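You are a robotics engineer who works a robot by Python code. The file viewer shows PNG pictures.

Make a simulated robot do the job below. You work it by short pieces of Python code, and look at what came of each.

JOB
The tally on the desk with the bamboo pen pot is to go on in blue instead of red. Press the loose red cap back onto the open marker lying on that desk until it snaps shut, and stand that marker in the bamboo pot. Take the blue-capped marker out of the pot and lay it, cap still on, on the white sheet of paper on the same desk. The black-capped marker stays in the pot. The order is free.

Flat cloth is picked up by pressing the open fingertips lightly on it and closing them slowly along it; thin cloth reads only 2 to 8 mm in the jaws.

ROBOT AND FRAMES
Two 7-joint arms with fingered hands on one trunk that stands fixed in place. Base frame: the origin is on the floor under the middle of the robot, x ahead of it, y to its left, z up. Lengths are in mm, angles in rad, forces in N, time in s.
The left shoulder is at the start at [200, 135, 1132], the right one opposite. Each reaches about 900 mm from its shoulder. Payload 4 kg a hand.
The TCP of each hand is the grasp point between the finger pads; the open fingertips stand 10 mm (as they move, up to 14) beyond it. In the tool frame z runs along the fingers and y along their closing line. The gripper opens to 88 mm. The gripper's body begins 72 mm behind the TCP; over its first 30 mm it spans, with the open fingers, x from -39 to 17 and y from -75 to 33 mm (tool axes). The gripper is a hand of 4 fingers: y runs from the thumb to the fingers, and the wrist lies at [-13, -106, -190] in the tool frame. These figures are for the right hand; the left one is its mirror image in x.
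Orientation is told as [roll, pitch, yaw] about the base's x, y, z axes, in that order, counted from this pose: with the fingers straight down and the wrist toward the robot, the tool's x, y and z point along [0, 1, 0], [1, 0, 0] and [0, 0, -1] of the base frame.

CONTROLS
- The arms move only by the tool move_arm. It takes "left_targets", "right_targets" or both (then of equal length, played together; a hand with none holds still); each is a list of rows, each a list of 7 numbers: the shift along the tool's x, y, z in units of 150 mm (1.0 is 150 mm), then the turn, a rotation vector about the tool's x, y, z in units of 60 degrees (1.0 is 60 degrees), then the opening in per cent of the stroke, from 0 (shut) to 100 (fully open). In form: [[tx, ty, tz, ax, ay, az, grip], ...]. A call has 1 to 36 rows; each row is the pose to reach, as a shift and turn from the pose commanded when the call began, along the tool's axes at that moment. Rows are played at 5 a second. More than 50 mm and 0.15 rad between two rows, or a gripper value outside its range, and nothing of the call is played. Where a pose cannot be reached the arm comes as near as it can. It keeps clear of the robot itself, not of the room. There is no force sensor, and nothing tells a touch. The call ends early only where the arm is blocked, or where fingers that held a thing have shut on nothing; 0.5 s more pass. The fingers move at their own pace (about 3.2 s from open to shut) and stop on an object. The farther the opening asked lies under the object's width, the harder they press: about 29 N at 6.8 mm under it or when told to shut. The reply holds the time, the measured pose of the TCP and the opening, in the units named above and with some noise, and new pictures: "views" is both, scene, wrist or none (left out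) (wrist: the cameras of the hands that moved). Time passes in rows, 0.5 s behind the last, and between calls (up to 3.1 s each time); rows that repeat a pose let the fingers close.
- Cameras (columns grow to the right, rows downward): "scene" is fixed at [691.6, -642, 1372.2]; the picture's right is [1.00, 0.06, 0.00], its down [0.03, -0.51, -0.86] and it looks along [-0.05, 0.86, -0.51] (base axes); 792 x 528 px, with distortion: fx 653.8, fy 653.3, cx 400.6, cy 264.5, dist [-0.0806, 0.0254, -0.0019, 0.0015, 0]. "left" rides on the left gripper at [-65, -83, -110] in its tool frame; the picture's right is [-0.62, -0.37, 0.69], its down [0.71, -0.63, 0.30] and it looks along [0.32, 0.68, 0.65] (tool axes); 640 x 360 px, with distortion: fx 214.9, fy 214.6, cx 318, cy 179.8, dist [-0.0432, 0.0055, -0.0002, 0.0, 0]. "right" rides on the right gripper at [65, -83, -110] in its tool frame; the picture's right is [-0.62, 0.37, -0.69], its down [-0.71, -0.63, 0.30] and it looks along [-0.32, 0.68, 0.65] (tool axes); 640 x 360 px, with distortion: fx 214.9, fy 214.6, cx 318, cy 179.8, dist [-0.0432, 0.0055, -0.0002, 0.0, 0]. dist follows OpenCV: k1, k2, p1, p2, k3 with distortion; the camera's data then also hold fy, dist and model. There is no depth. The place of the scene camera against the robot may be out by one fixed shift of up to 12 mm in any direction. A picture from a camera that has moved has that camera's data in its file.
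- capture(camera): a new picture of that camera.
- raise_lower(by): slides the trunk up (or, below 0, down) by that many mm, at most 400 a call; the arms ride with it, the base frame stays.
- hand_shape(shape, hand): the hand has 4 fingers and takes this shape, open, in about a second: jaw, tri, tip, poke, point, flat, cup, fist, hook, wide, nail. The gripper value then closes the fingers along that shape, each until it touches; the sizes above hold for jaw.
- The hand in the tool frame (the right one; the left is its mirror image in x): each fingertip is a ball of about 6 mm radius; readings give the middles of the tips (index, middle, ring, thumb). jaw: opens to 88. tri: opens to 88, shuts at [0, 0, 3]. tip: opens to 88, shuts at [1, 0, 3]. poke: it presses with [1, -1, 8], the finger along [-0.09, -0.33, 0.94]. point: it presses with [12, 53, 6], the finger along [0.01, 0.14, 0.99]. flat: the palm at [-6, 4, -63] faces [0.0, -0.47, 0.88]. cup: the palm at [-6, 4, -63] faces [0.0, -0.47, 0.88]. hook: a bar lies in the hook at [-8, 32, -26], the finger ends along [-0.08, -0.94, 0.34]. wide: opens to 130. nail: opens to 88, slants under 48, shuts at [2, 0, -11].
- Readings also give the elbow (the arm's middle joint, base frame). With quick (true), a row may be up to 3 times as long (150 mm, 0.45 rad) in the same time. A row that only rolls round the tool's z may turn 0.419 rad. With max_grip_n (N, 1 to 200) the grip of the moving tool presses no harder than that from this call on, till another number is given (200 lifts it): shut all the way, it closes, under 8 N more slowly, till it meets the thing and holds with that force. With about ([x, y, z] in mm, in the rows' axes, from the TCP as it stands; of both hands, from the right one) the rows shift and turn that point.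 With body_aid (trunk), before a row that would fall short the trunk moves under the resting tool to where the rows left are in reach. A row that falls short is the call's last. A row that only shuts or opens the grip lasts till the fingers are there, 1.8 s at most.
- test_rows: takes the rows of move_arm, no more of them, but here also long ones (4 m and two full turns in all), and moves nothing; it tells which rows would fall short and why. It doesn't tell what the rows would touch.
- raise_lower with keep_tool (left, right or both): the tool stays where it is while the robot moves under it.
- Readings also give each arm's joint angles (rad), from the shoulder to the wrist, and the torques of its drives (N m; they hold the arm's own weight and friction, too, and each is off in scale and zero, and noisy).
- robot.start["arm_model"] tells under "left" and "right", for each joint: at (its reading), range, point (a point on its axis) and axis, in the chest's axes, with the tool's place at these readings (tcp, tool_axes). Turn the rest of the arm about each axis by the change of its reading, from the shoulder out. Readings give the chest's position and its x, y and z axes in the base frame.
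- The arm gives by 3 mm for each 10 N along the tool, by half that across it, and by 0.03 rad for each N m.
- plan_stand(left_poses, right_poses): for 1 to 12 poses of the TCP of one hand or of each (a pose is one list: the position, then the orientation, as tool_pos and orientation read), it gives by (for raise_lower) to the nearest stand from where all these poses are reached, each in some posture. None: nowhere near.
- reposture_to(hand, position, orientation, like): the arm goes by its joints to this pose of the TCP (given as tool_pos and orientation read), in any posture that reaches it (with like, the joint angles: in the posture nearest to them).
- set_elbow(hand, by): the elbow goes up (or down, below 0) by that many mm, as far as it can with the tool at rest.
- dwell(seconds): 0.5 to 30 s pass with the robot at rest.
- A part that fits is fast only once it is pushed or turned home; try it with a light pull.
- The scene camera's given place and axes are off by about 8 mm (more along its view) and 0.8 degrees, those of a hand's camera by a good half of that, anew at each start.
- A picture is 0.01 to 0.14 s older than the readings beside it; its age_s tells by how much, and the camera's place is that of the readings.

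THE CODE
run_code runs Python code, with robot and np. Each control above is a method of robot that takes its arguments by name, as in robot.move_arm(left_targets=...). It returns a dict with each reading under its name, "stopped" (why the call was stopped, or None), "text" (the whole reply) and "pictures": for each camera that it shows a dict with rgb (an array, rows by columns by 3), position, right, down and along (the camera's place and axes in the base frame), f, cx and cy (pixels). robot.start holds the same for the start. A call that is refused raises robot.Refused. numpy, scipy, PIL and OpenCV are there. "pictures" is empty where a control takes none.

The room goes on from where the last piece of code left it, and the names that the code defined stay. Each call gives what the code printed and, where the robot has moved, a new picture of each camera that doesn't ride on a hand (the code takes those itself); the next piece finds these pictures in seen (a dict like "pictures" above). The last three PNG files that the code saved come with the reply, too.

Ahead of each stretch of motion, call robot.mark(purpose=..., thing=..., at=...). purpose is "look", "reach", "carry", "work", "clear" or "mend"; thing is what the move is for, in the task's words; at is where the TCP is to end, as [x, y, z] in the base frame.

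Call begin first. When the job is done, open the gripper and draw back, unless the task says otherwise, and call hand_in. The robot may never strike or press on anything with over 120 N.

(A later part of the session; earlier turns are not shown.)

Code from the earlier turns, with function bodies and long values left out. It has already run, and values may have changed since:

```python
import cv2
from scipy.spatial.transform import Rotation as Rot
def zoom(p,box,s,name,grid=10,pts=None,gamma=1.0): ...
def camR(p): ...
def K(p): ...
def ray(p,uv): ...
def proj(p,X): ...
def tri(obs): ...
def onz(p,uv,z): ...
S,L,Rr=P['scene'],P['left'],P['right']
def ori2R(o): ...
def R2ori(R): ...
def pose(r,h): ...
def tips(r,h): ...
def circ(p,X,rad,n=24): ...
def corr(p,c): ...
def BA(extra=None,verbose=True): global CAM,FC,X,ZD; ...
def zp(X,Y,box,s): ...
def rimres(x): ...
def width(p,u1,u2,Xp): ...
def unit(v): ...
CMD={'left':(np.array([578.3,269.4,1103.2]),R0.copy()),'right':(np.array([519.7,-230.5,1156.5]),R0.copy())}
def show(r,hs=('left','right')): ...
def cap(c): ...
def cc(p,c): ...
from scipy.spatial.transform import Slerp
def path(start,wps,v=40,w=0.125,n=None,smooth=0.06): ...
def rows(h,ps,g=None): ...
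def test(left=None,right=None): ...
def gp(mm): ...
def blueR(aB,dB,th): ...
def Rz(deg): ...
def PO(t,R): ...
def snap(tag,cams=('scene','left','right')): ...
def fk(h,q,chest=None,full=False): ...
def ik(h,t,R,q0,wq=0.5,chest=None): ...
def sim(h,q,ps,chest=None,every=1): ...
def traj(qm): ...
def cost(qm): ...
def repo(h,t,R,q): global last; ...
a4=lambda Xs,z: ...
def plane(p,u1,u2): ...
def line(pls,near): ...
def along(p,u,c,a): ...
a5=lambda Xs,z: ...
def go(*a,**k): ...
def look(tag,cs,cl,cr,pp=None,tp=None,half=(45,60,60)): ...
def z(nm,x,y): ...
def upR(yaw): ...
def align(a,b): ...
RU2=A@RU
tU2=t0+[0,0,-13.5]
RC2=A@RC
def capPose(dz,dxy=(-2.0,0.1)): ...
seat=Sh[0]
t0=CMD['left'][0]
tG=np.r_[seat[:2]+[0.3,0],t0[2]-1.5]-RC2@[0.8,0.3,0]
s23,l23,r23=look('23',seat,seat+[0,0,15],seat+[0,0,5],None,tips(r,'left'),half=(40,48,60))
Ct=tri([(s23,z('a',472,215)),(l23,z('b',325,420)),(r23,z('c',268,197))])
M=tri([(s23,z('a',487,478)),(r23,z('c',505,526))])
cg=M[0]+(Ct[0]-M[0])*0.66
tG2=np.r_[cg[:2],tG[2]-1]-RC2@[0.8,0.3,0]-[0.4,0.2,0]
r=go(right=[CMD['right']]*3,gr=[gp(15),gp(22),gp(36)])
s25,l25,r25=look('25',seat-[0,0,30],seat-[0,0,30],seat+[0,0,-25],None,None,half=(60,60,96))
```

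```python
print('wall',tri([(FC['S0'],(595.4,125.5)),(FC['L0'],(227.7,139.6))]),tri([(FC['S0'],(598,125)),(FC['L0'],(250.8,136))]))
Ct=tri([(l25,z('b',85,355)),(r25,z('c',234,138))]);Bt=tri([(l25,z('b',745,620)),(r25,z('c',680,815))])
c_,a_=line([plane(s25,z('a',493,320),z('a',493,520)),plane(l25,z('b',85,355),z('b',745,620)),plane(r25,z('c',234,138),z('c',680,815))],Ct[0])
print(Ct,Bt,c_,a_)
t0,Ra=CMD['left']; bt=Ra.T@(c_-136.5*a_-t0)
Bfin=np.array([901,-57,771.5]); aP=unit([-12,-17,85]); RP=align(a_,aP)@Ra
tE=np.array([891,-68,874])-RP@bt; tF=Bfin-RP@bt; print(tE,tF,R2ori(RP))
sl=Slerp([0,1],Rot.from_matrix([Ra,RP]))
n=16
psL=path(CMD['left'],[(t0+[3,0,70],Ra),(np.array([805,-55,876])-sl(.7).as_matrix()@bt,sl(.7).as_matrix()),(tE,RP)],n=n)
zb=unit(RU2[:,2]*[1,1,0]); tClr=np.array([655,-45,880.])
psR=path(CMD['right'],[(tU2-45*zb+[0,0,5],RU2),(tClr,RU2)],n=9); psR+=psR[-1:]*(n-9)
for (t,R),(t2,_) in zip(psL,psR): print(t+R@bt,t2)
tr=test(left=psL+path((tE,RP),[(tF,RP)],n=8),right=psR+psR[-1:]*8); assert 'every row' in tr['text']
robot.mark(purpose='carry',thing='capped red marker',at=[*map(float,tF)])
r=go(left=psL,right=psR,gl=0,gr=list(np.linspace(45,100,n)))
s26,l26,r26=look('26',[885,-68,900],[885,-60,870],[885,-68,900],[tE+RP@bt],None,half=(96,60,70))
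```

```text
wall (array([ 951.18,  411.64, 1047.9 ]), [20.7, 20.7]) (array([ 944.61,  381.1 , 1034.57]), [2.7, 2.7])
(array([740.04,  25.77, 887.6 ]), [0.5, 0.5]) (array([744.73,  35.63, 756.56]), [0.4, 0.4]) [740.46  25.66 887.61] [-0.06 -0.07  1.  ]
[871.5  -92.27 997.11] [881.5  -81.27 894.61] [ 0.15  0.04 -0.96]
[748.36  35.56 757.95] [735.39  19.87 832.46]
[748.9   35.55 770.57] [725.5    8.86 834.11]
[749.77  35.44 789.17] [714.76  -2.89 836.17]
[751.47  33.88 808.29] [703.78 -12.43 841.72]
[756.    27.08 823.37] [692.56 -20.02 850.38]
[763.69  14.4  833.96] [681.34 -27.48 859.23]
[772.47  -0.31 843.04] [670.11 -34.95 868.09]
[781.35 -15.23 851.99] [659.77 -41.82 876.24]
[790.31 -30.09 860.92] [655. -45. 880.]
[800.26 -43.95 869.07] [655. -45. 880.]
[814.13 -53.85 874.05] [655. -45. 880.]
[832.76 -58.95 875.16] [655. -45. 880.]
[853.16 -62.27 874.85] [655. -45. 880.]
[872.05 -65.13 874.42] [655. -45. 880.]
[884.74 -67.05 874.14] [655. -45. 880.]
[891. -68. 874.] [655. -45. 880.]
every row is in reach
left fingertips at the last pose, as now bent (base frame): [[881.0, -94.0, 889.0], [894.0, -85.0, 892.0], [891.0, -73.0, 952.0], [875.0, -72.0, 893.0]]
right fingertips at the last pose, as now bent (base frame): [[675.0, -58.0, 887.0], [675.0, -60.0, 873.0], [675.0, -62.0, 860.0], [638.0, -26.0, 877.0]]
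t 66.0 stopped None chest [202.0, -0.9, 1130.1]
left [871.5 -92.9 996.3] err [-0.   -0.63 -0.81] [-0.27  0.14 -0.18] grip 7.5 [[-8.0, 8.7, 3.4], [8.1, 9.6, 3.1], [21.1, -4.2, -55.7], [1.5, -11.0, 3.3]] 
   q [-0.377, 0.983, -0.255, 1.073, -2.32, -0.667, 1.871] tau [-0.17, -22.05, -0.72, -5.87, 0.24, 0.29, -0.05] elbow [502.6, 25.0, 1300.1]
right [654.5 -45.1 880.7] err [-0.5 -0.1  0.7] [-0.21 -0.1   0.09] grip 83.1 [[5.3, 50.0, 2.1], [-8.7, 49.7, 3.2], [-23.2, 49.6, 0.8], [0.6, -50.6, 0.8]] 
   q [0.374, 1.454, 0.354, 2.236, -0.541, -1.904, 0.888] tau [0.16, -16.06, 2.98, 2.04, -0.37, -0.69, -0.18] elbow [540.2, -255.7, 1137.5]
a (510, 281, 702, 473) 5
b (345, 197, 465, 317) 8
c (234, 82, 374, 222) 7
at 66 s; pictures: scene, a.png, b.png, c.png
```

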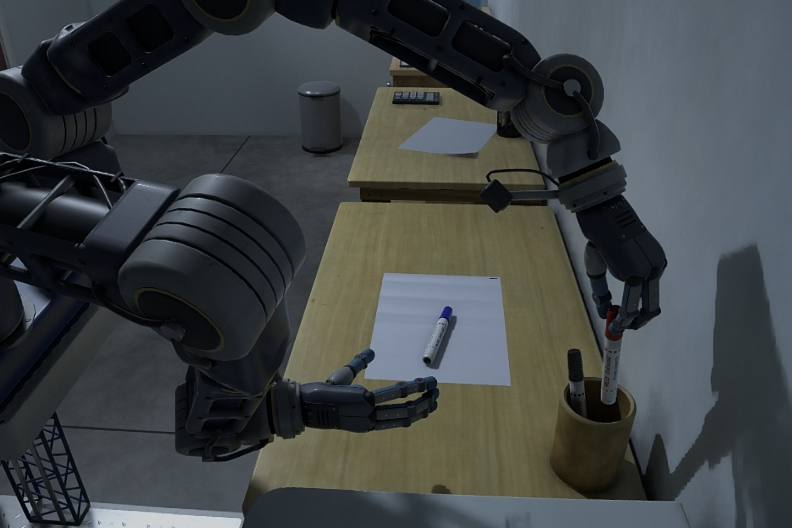

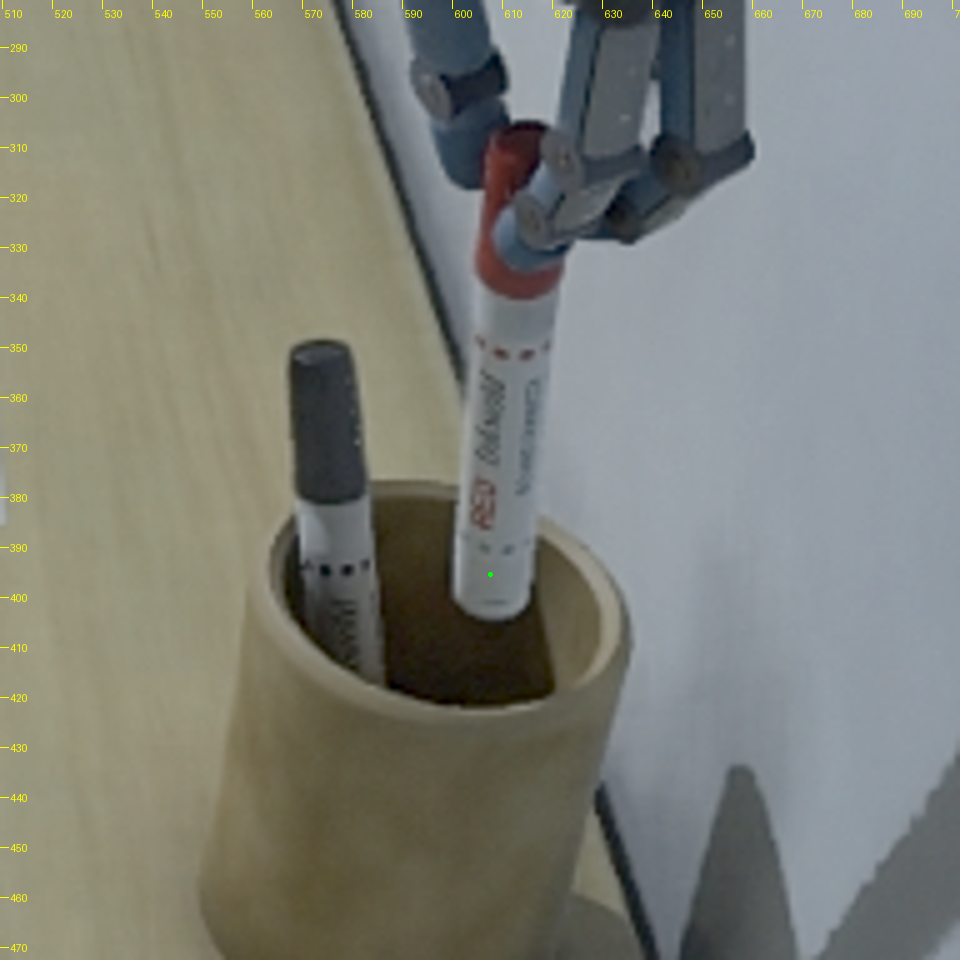

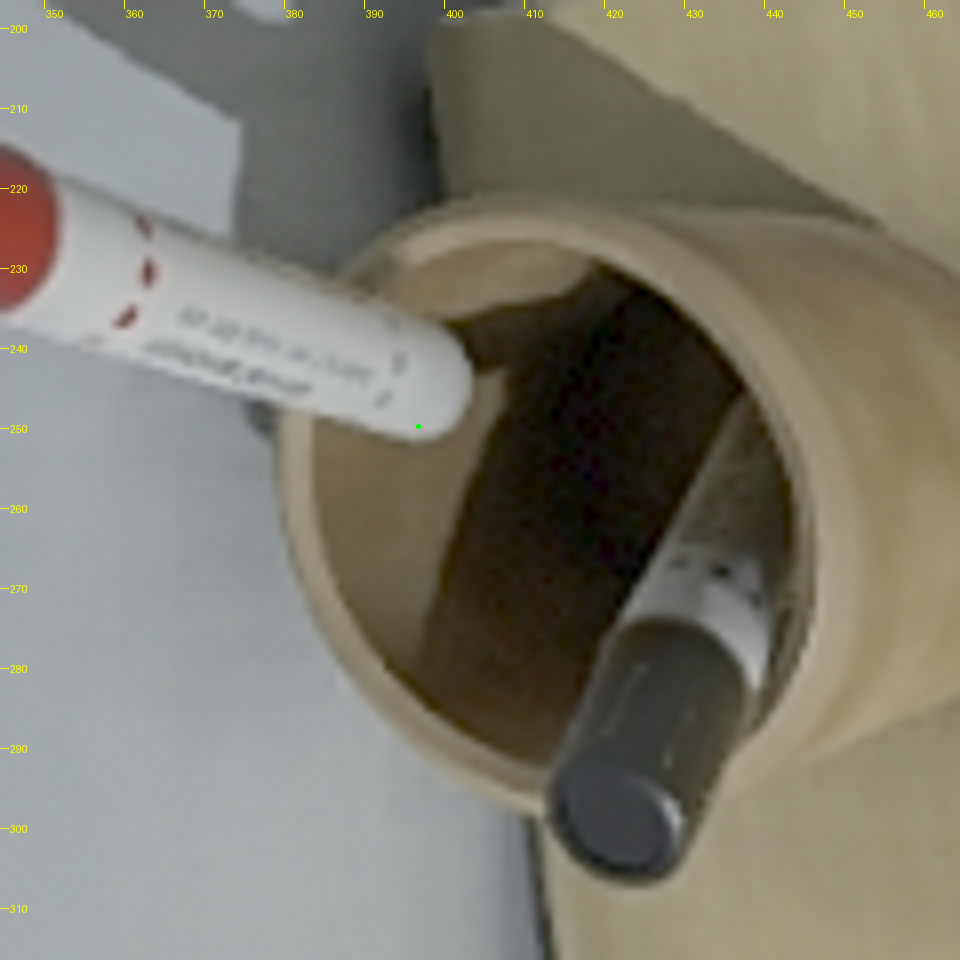

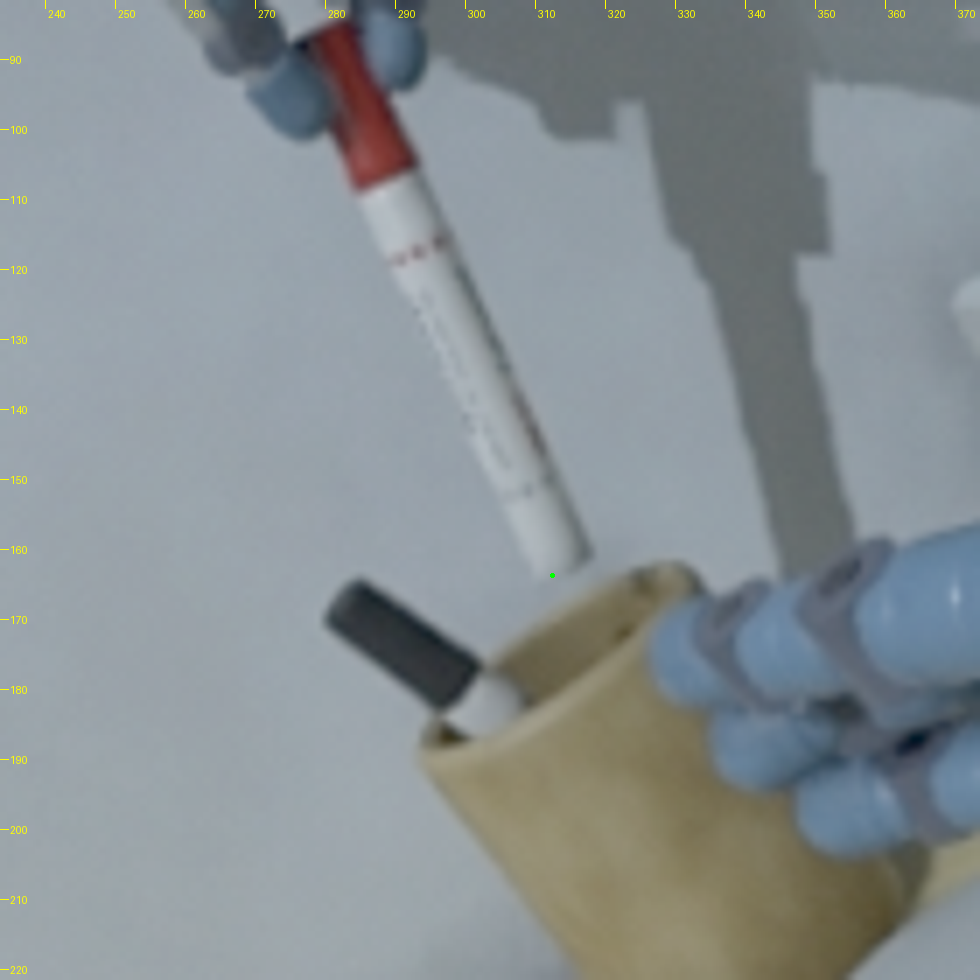

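```python
Bt=tri([(s26,z('a',492,595)),(l26,z('b',420,378)),(r26,z('c',562,563))]);Ct=tri([(s26,z('a',525,150)),(r26,z('c',326,30))])
kc,ka=line([plane(s26,z('a',320,352),z('a',347,650)),plane(l26,z('b',615,822),z('b',718,575)),plane(r26,z('c',342,598),z('c',500,716))],X['black'])
kb=kc-136*ka;print(Bt,Ct,'black',kc,ka,kb)
am_=unit(Ct[0]-Bt[0]); off=Bt[0]-tE
Bfin=np.array([902,-56,772.]); tF=Bfin-off
rimpt=Bfin+am_*(855-772)/am_[2]; print(am_,tF,'rim',rimpt,np.linalg.norm(rimpt[:2]-[884.8,-55.3]),'gap',min(np.linalg.norm(np.cross(Bfin+s*am_-kc,ka)) for s in range(0,130,5)))
assert np.linalg.norm(rimpt[:2]-[884.8,-55.3])<26 and np.linalg.norm(Bfin-kb)>17
ps=path(CMD['left'],[(tF+[0,0,4],RP)],n=8)+[(tF+[0,0,1.5],RP),(tF,RP)]
r=go(left=ps,gl=0)
s27,l27,r27=look('27',[885,-68,860],[885,-60,860],[885,-68,870],None,None,half=(80,80,60))
```

```text
(array([889.95, -73.45, 874.31]), [1.1, 1.1, 2.0]) (array([ 869.99,  -95.18, 1005.98]), [0.3, 0.3]) black [856.39 -26.37 902.82] [-0.18  0.26  0.95] [880.49 -61.93 773.78]
[-0.15 -0.16  0.98] [883.56 -74.82 894.8 ] rim [889.42 -69.7  855.  ] 15.119277842771478 gap 21.352343000765156
t 68.4 stopped None chest [201.6, -0.7, 1133.0]
left [884.3 -75.5 895. ] err [ 0.74 -0.68  0.2 ] [-0.27  0.14 -0.18] grip 7.8 [[-8.0, 8.7, 3.4], [8.1, 9.6, 3.1], [21.1, -4.2, -55.7], [-0.3, -11.0, 2.0]] 
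   q [-0.291, 1.161, -0.15, 1.026, -2.264, -0.546, 1.726] tau [-0.69, -22.28, -0.4, -5.21, 0.25, 0.31, -0.01] elbow [533.7, 40.2, 1242.3]
a (520, 325, 680, 485) 6
b (277, 160, 437, 320) 6
c (254, 106, 374, 226) 8
at 68 s; pictures: scene, a.png, b.png, c.png
```

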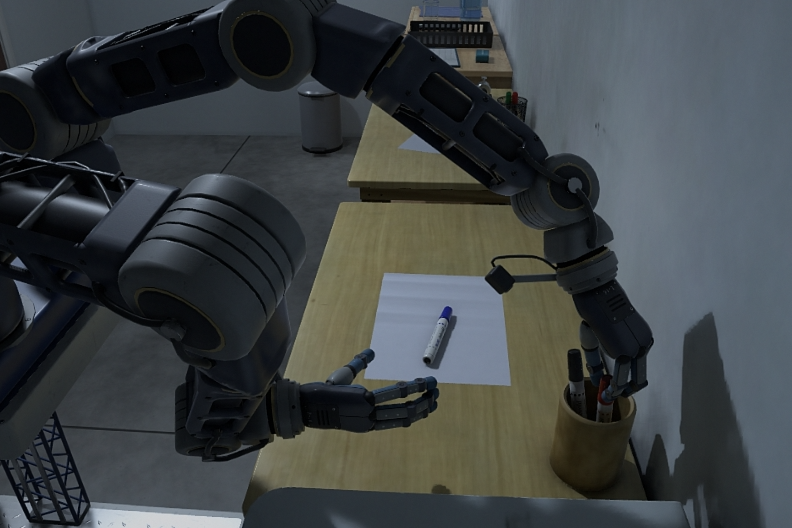

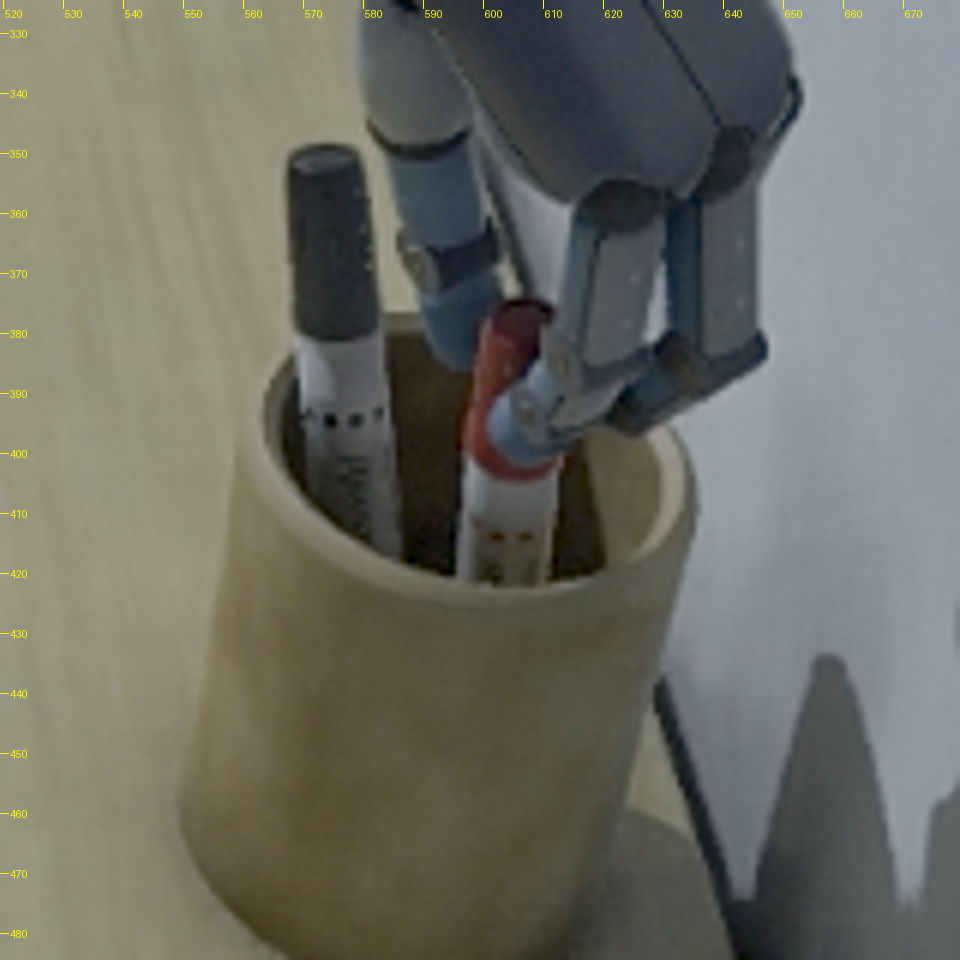

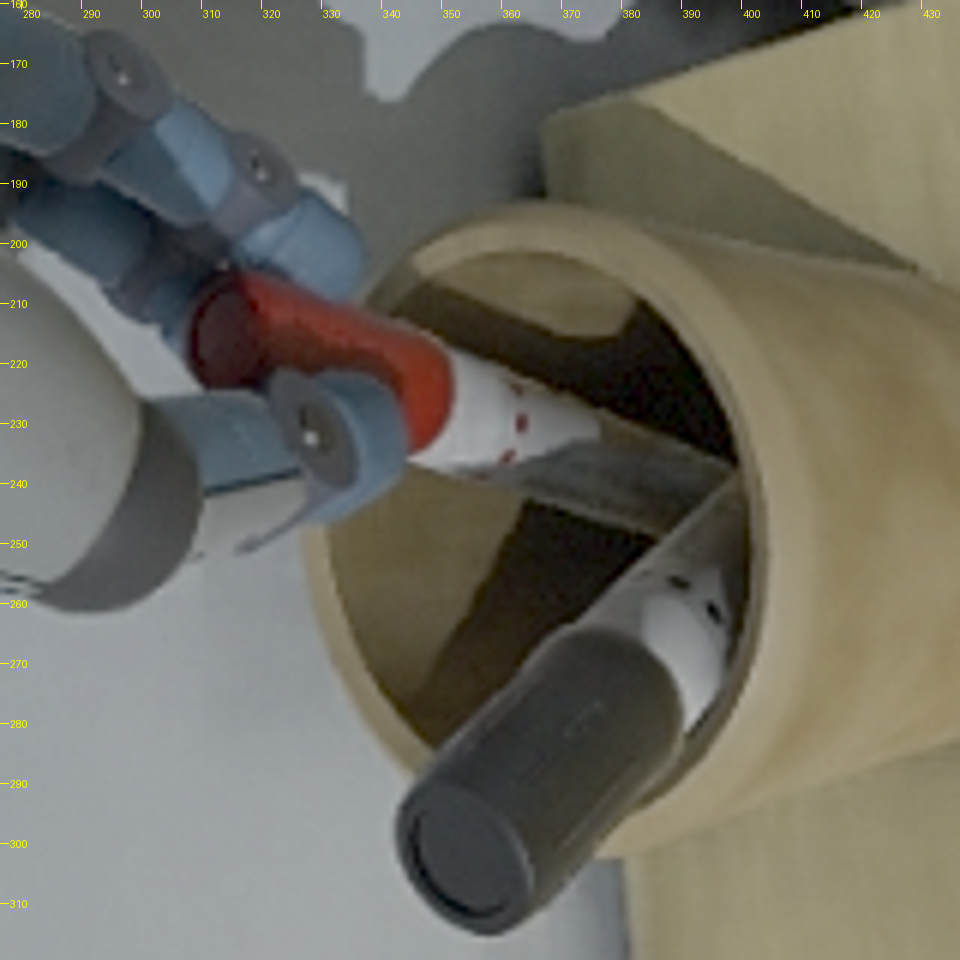

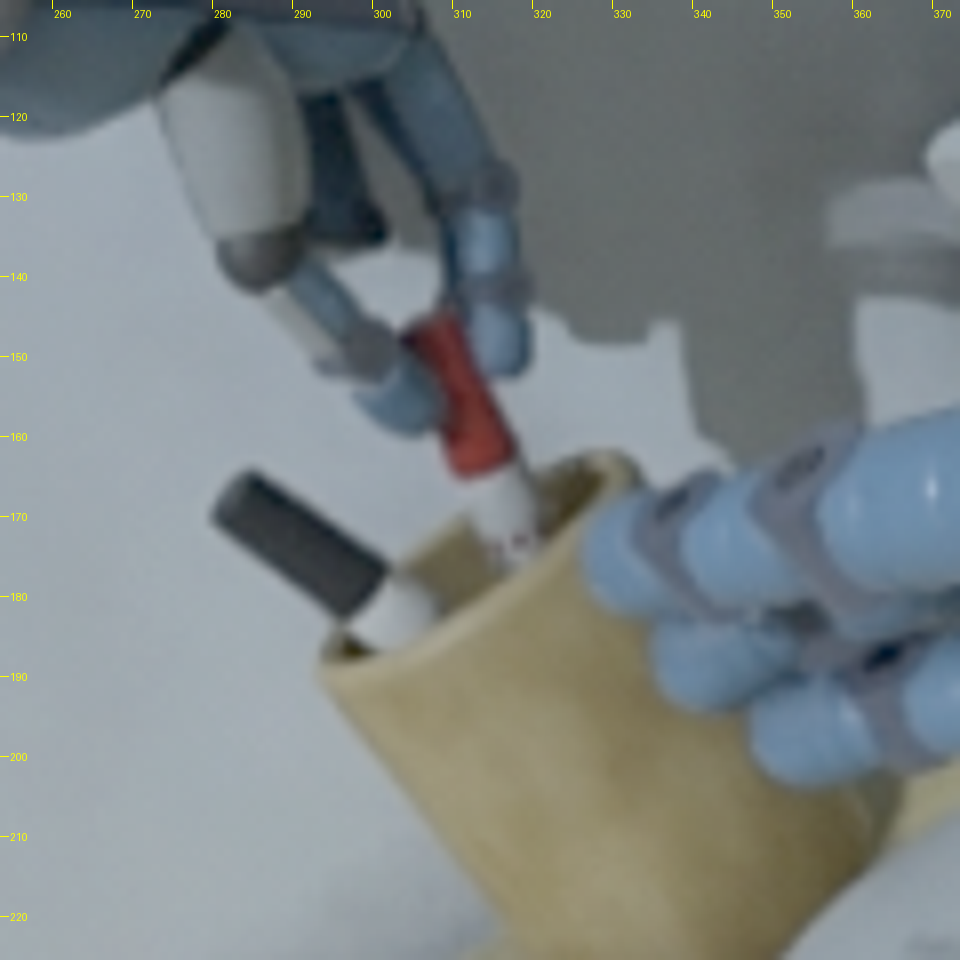

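```python
tEnd=np.array([760,40,1010.])
robot.mark(purpose='clear',thing='capped red marker',at=[*map(float,tEnd)])
t1=tF-[0,0,0.7]
ps=[(t1,RP)]*4+path((t1,RP),[(t1+[-2,-4,60],RP),(tEnd,RP)],n=11)
gs=[gp(x) for x in(13,18,25,34)]+list(np.interp(range(11),[0,2,10],[gp(36),gp(38),100]))
tr=test(left=ps); assert 'every row' in tr['text']
r=go(left=ps,gl=gs); show(r,['right'])
s28,l28,r28=look('28',[885,-60,840],[885,-60,860],[885,-60,870],None,None,half=(96,80,60))
```

```text
every row is in reach
left fingertips at the last pose, as now bent (base frame): [[759.0, 28.0, 1006.0], [773.0, 36.0, 1008.0], [769.0, 48.0, 1068.0], [754.0, 49.0, 1009.0]]
t 73.1 stopped None chest [201.4, -0.5, 1132.8]
left [ 758.7   39.8 1010. ] err [-1.3 -0.2  0. ] [-0.27  0.14 -0.18] grip 82.7 [[-6.9, 49.2, 1.3], [7.0, 50.0, 3.1], [21.8, -5.3, -47.3], [-0.4, -49.9, 1.9]] 
   q [-0.061, 0.611, -0.019, 1.751, -2.143, -0.482, 1.339] tau [-0.51, -17.11, 0.13, -5.56, 0.1, -0.03, 0.05] elbow [434.5, 121.9, 1407.5]
t 73.1 stopped None chest [201.4, -0.5, 1132.8]
right [654.5 -44.9 880.7] err [-0.5  0.1  0.7] [-0.21 -0.1   0.09] grip 83.1 [[5.3, 50.0, 2.1], [-8.7, 49.7, 3.2], [-23.2, 49.6, 0.8], [0.6, -50.6, 0.8]] 
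   q [0.374, 1.456, 0.353, 2.234, -0.541, -1.904, 0.89] tau [0.48, -16.64, 2.86, 1.96, -0.44, -0.65, -0.14] elbow [540.2, -255.7, 1137.5]
a (500, 317, 692, 509) 5
b (258, 94, 418, 254) 6
c (250, 109, 370, 229) 8
at 73 s; pictures: scene, a.png, b.png, c.png
```

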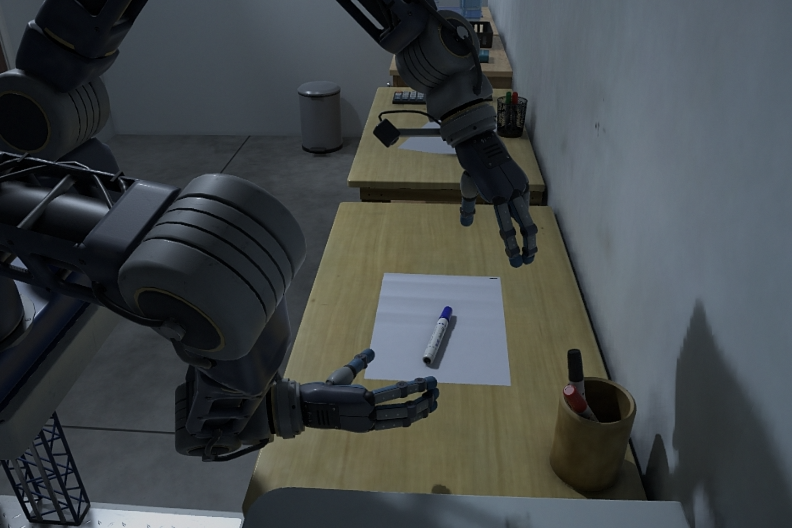

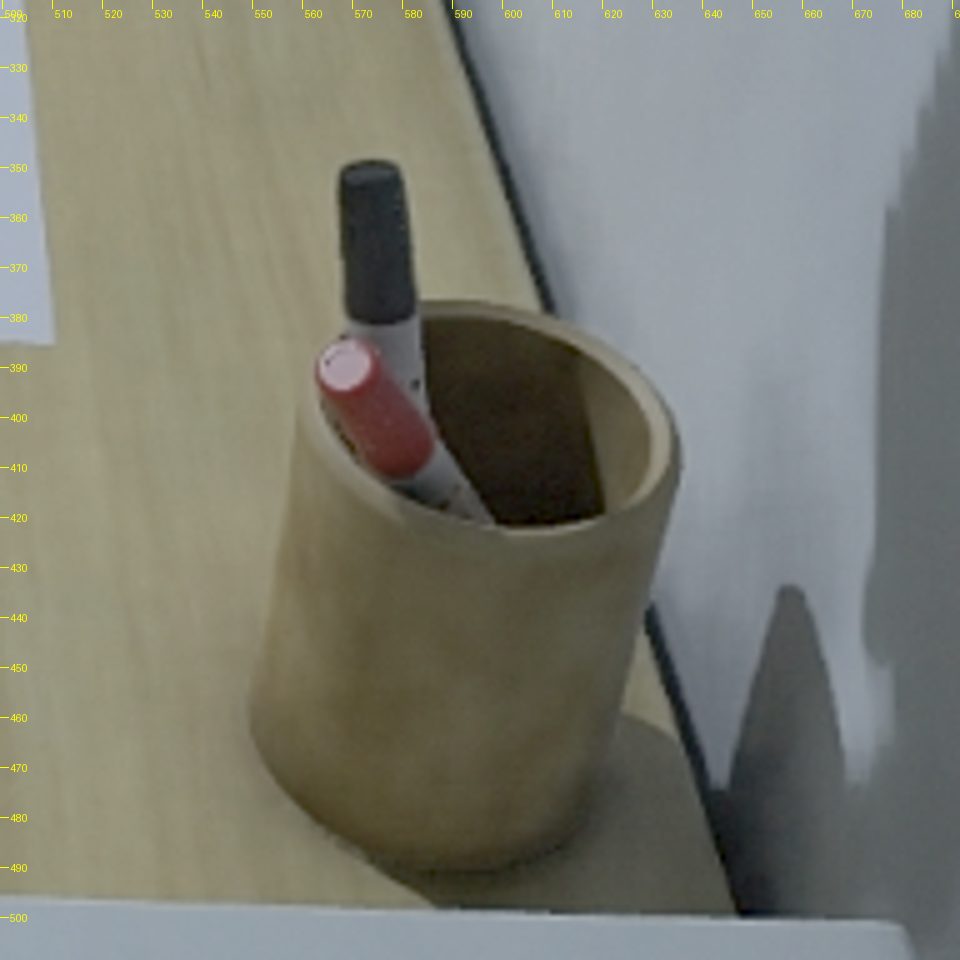

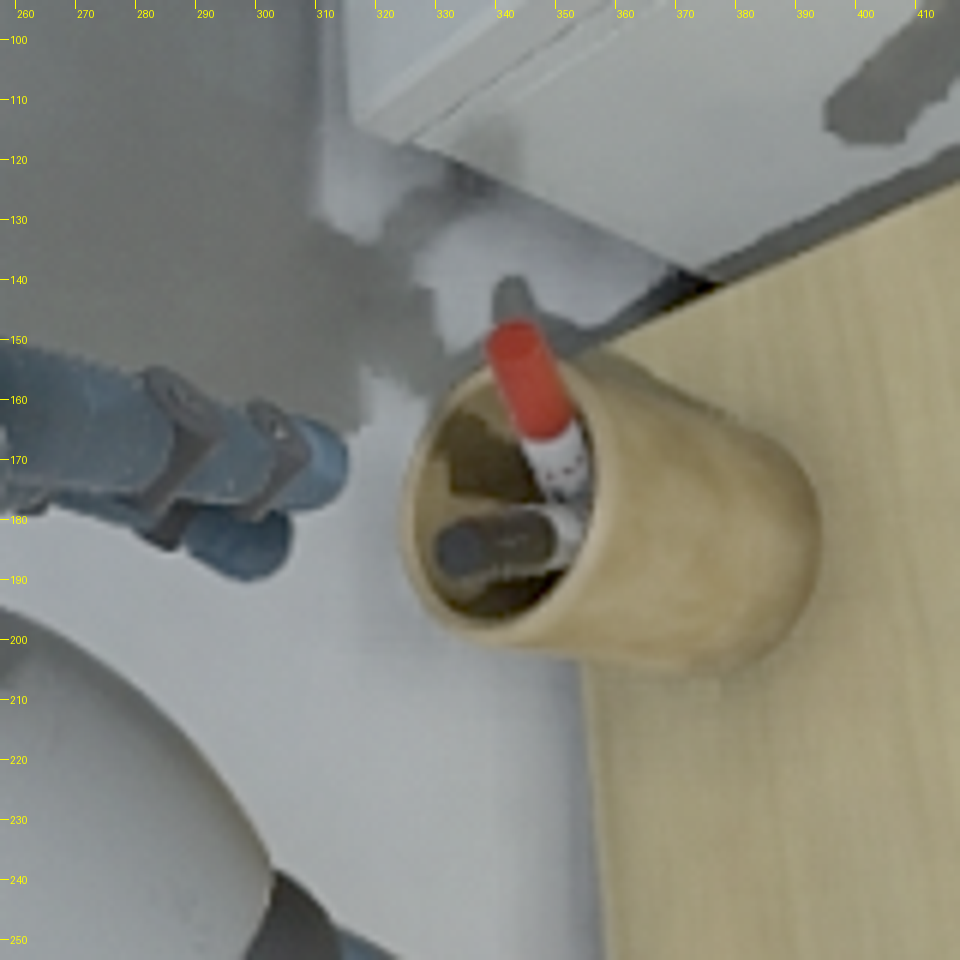

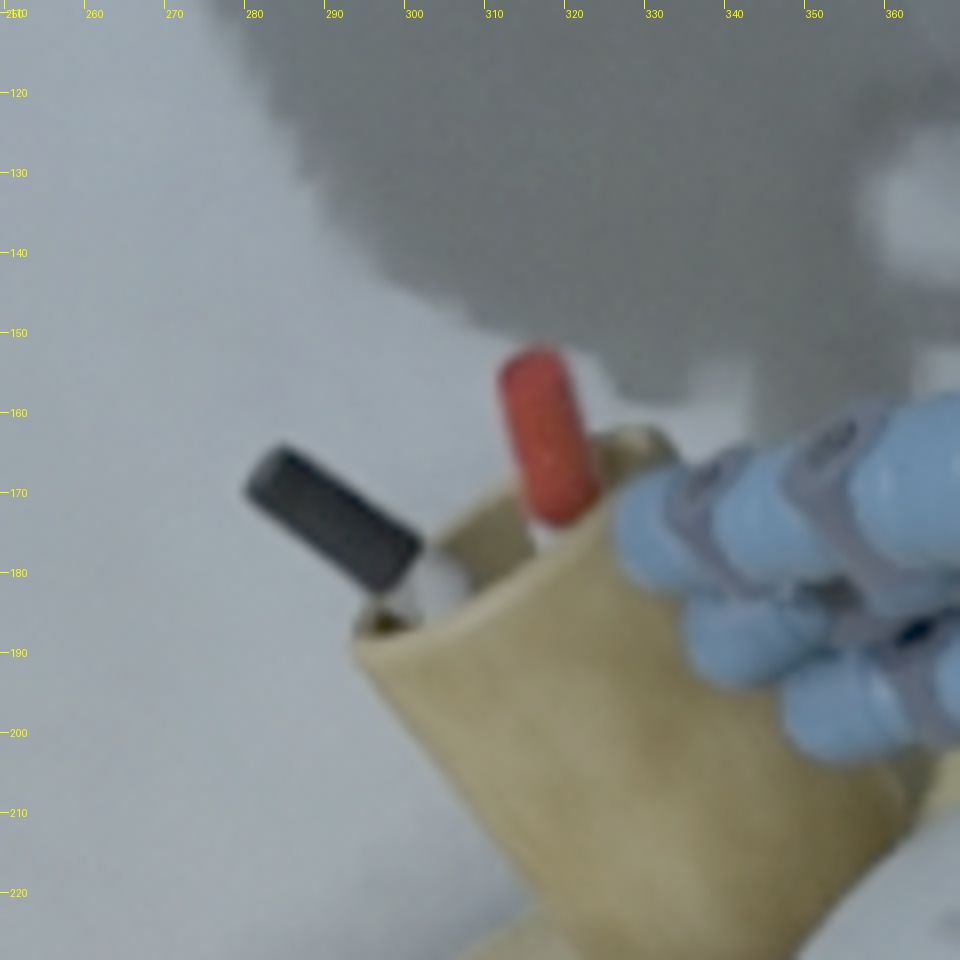

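```python
a=tri([(s28,z('a',347,366)),(l28,z('b',514,342)),(r28,z('c',532,366))]);b=tri([(s28,z('a',402,447)),(l28,z('b',545,417)),(r28,z('c',562,497))])
u=unit(a[0]-b[0]);print(a,b,np.degrees(np.arccos(u[2])),a[0]-136*u)
s29=cc(cap('scene'),'scene')
d=np.abs(cv2.GaussianBlur(s29['rgb'],(3,3),0).astype(int)-cv2.GaussianBlur(s28['rgb'],(3,3),0))[260:500,350:650];print(d.mean(),d.max())
zoom(s29,(350,255,650,500),4,'a.png',gamma=.6,grid=0)
```

```text
(array([843.27, -79.52, 890.69]), [0.5, 1.3, 1.1]) (array([860.65, -71.28, 861.4 ]), [1.1, 1.5, 1.7]) 33.27966891161662 [910.71 -47.57 777.  ]
0.43463425925925925 3
at 73 s; pictures: a.png
```

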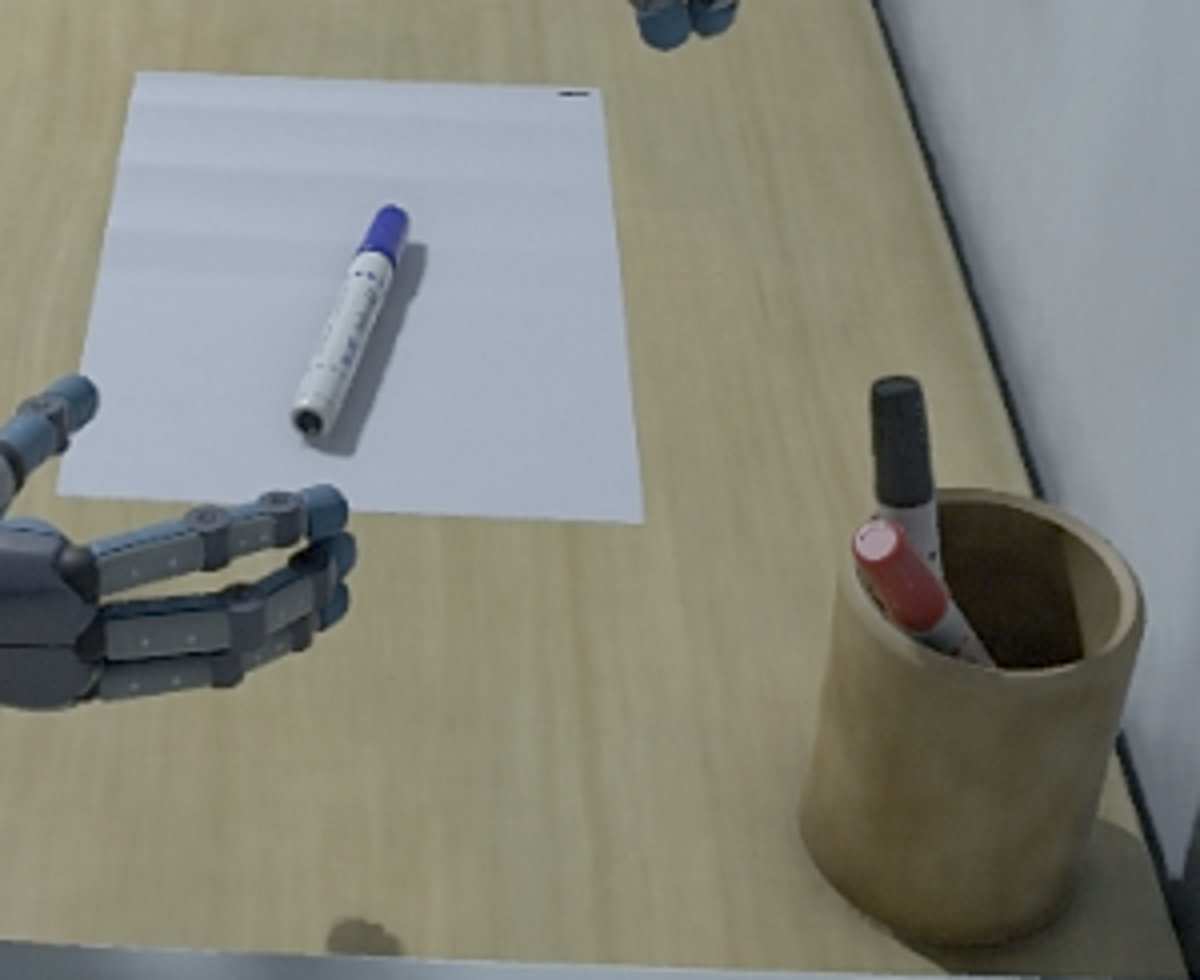

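Request:
hand_in()

```text
Handed in.
```

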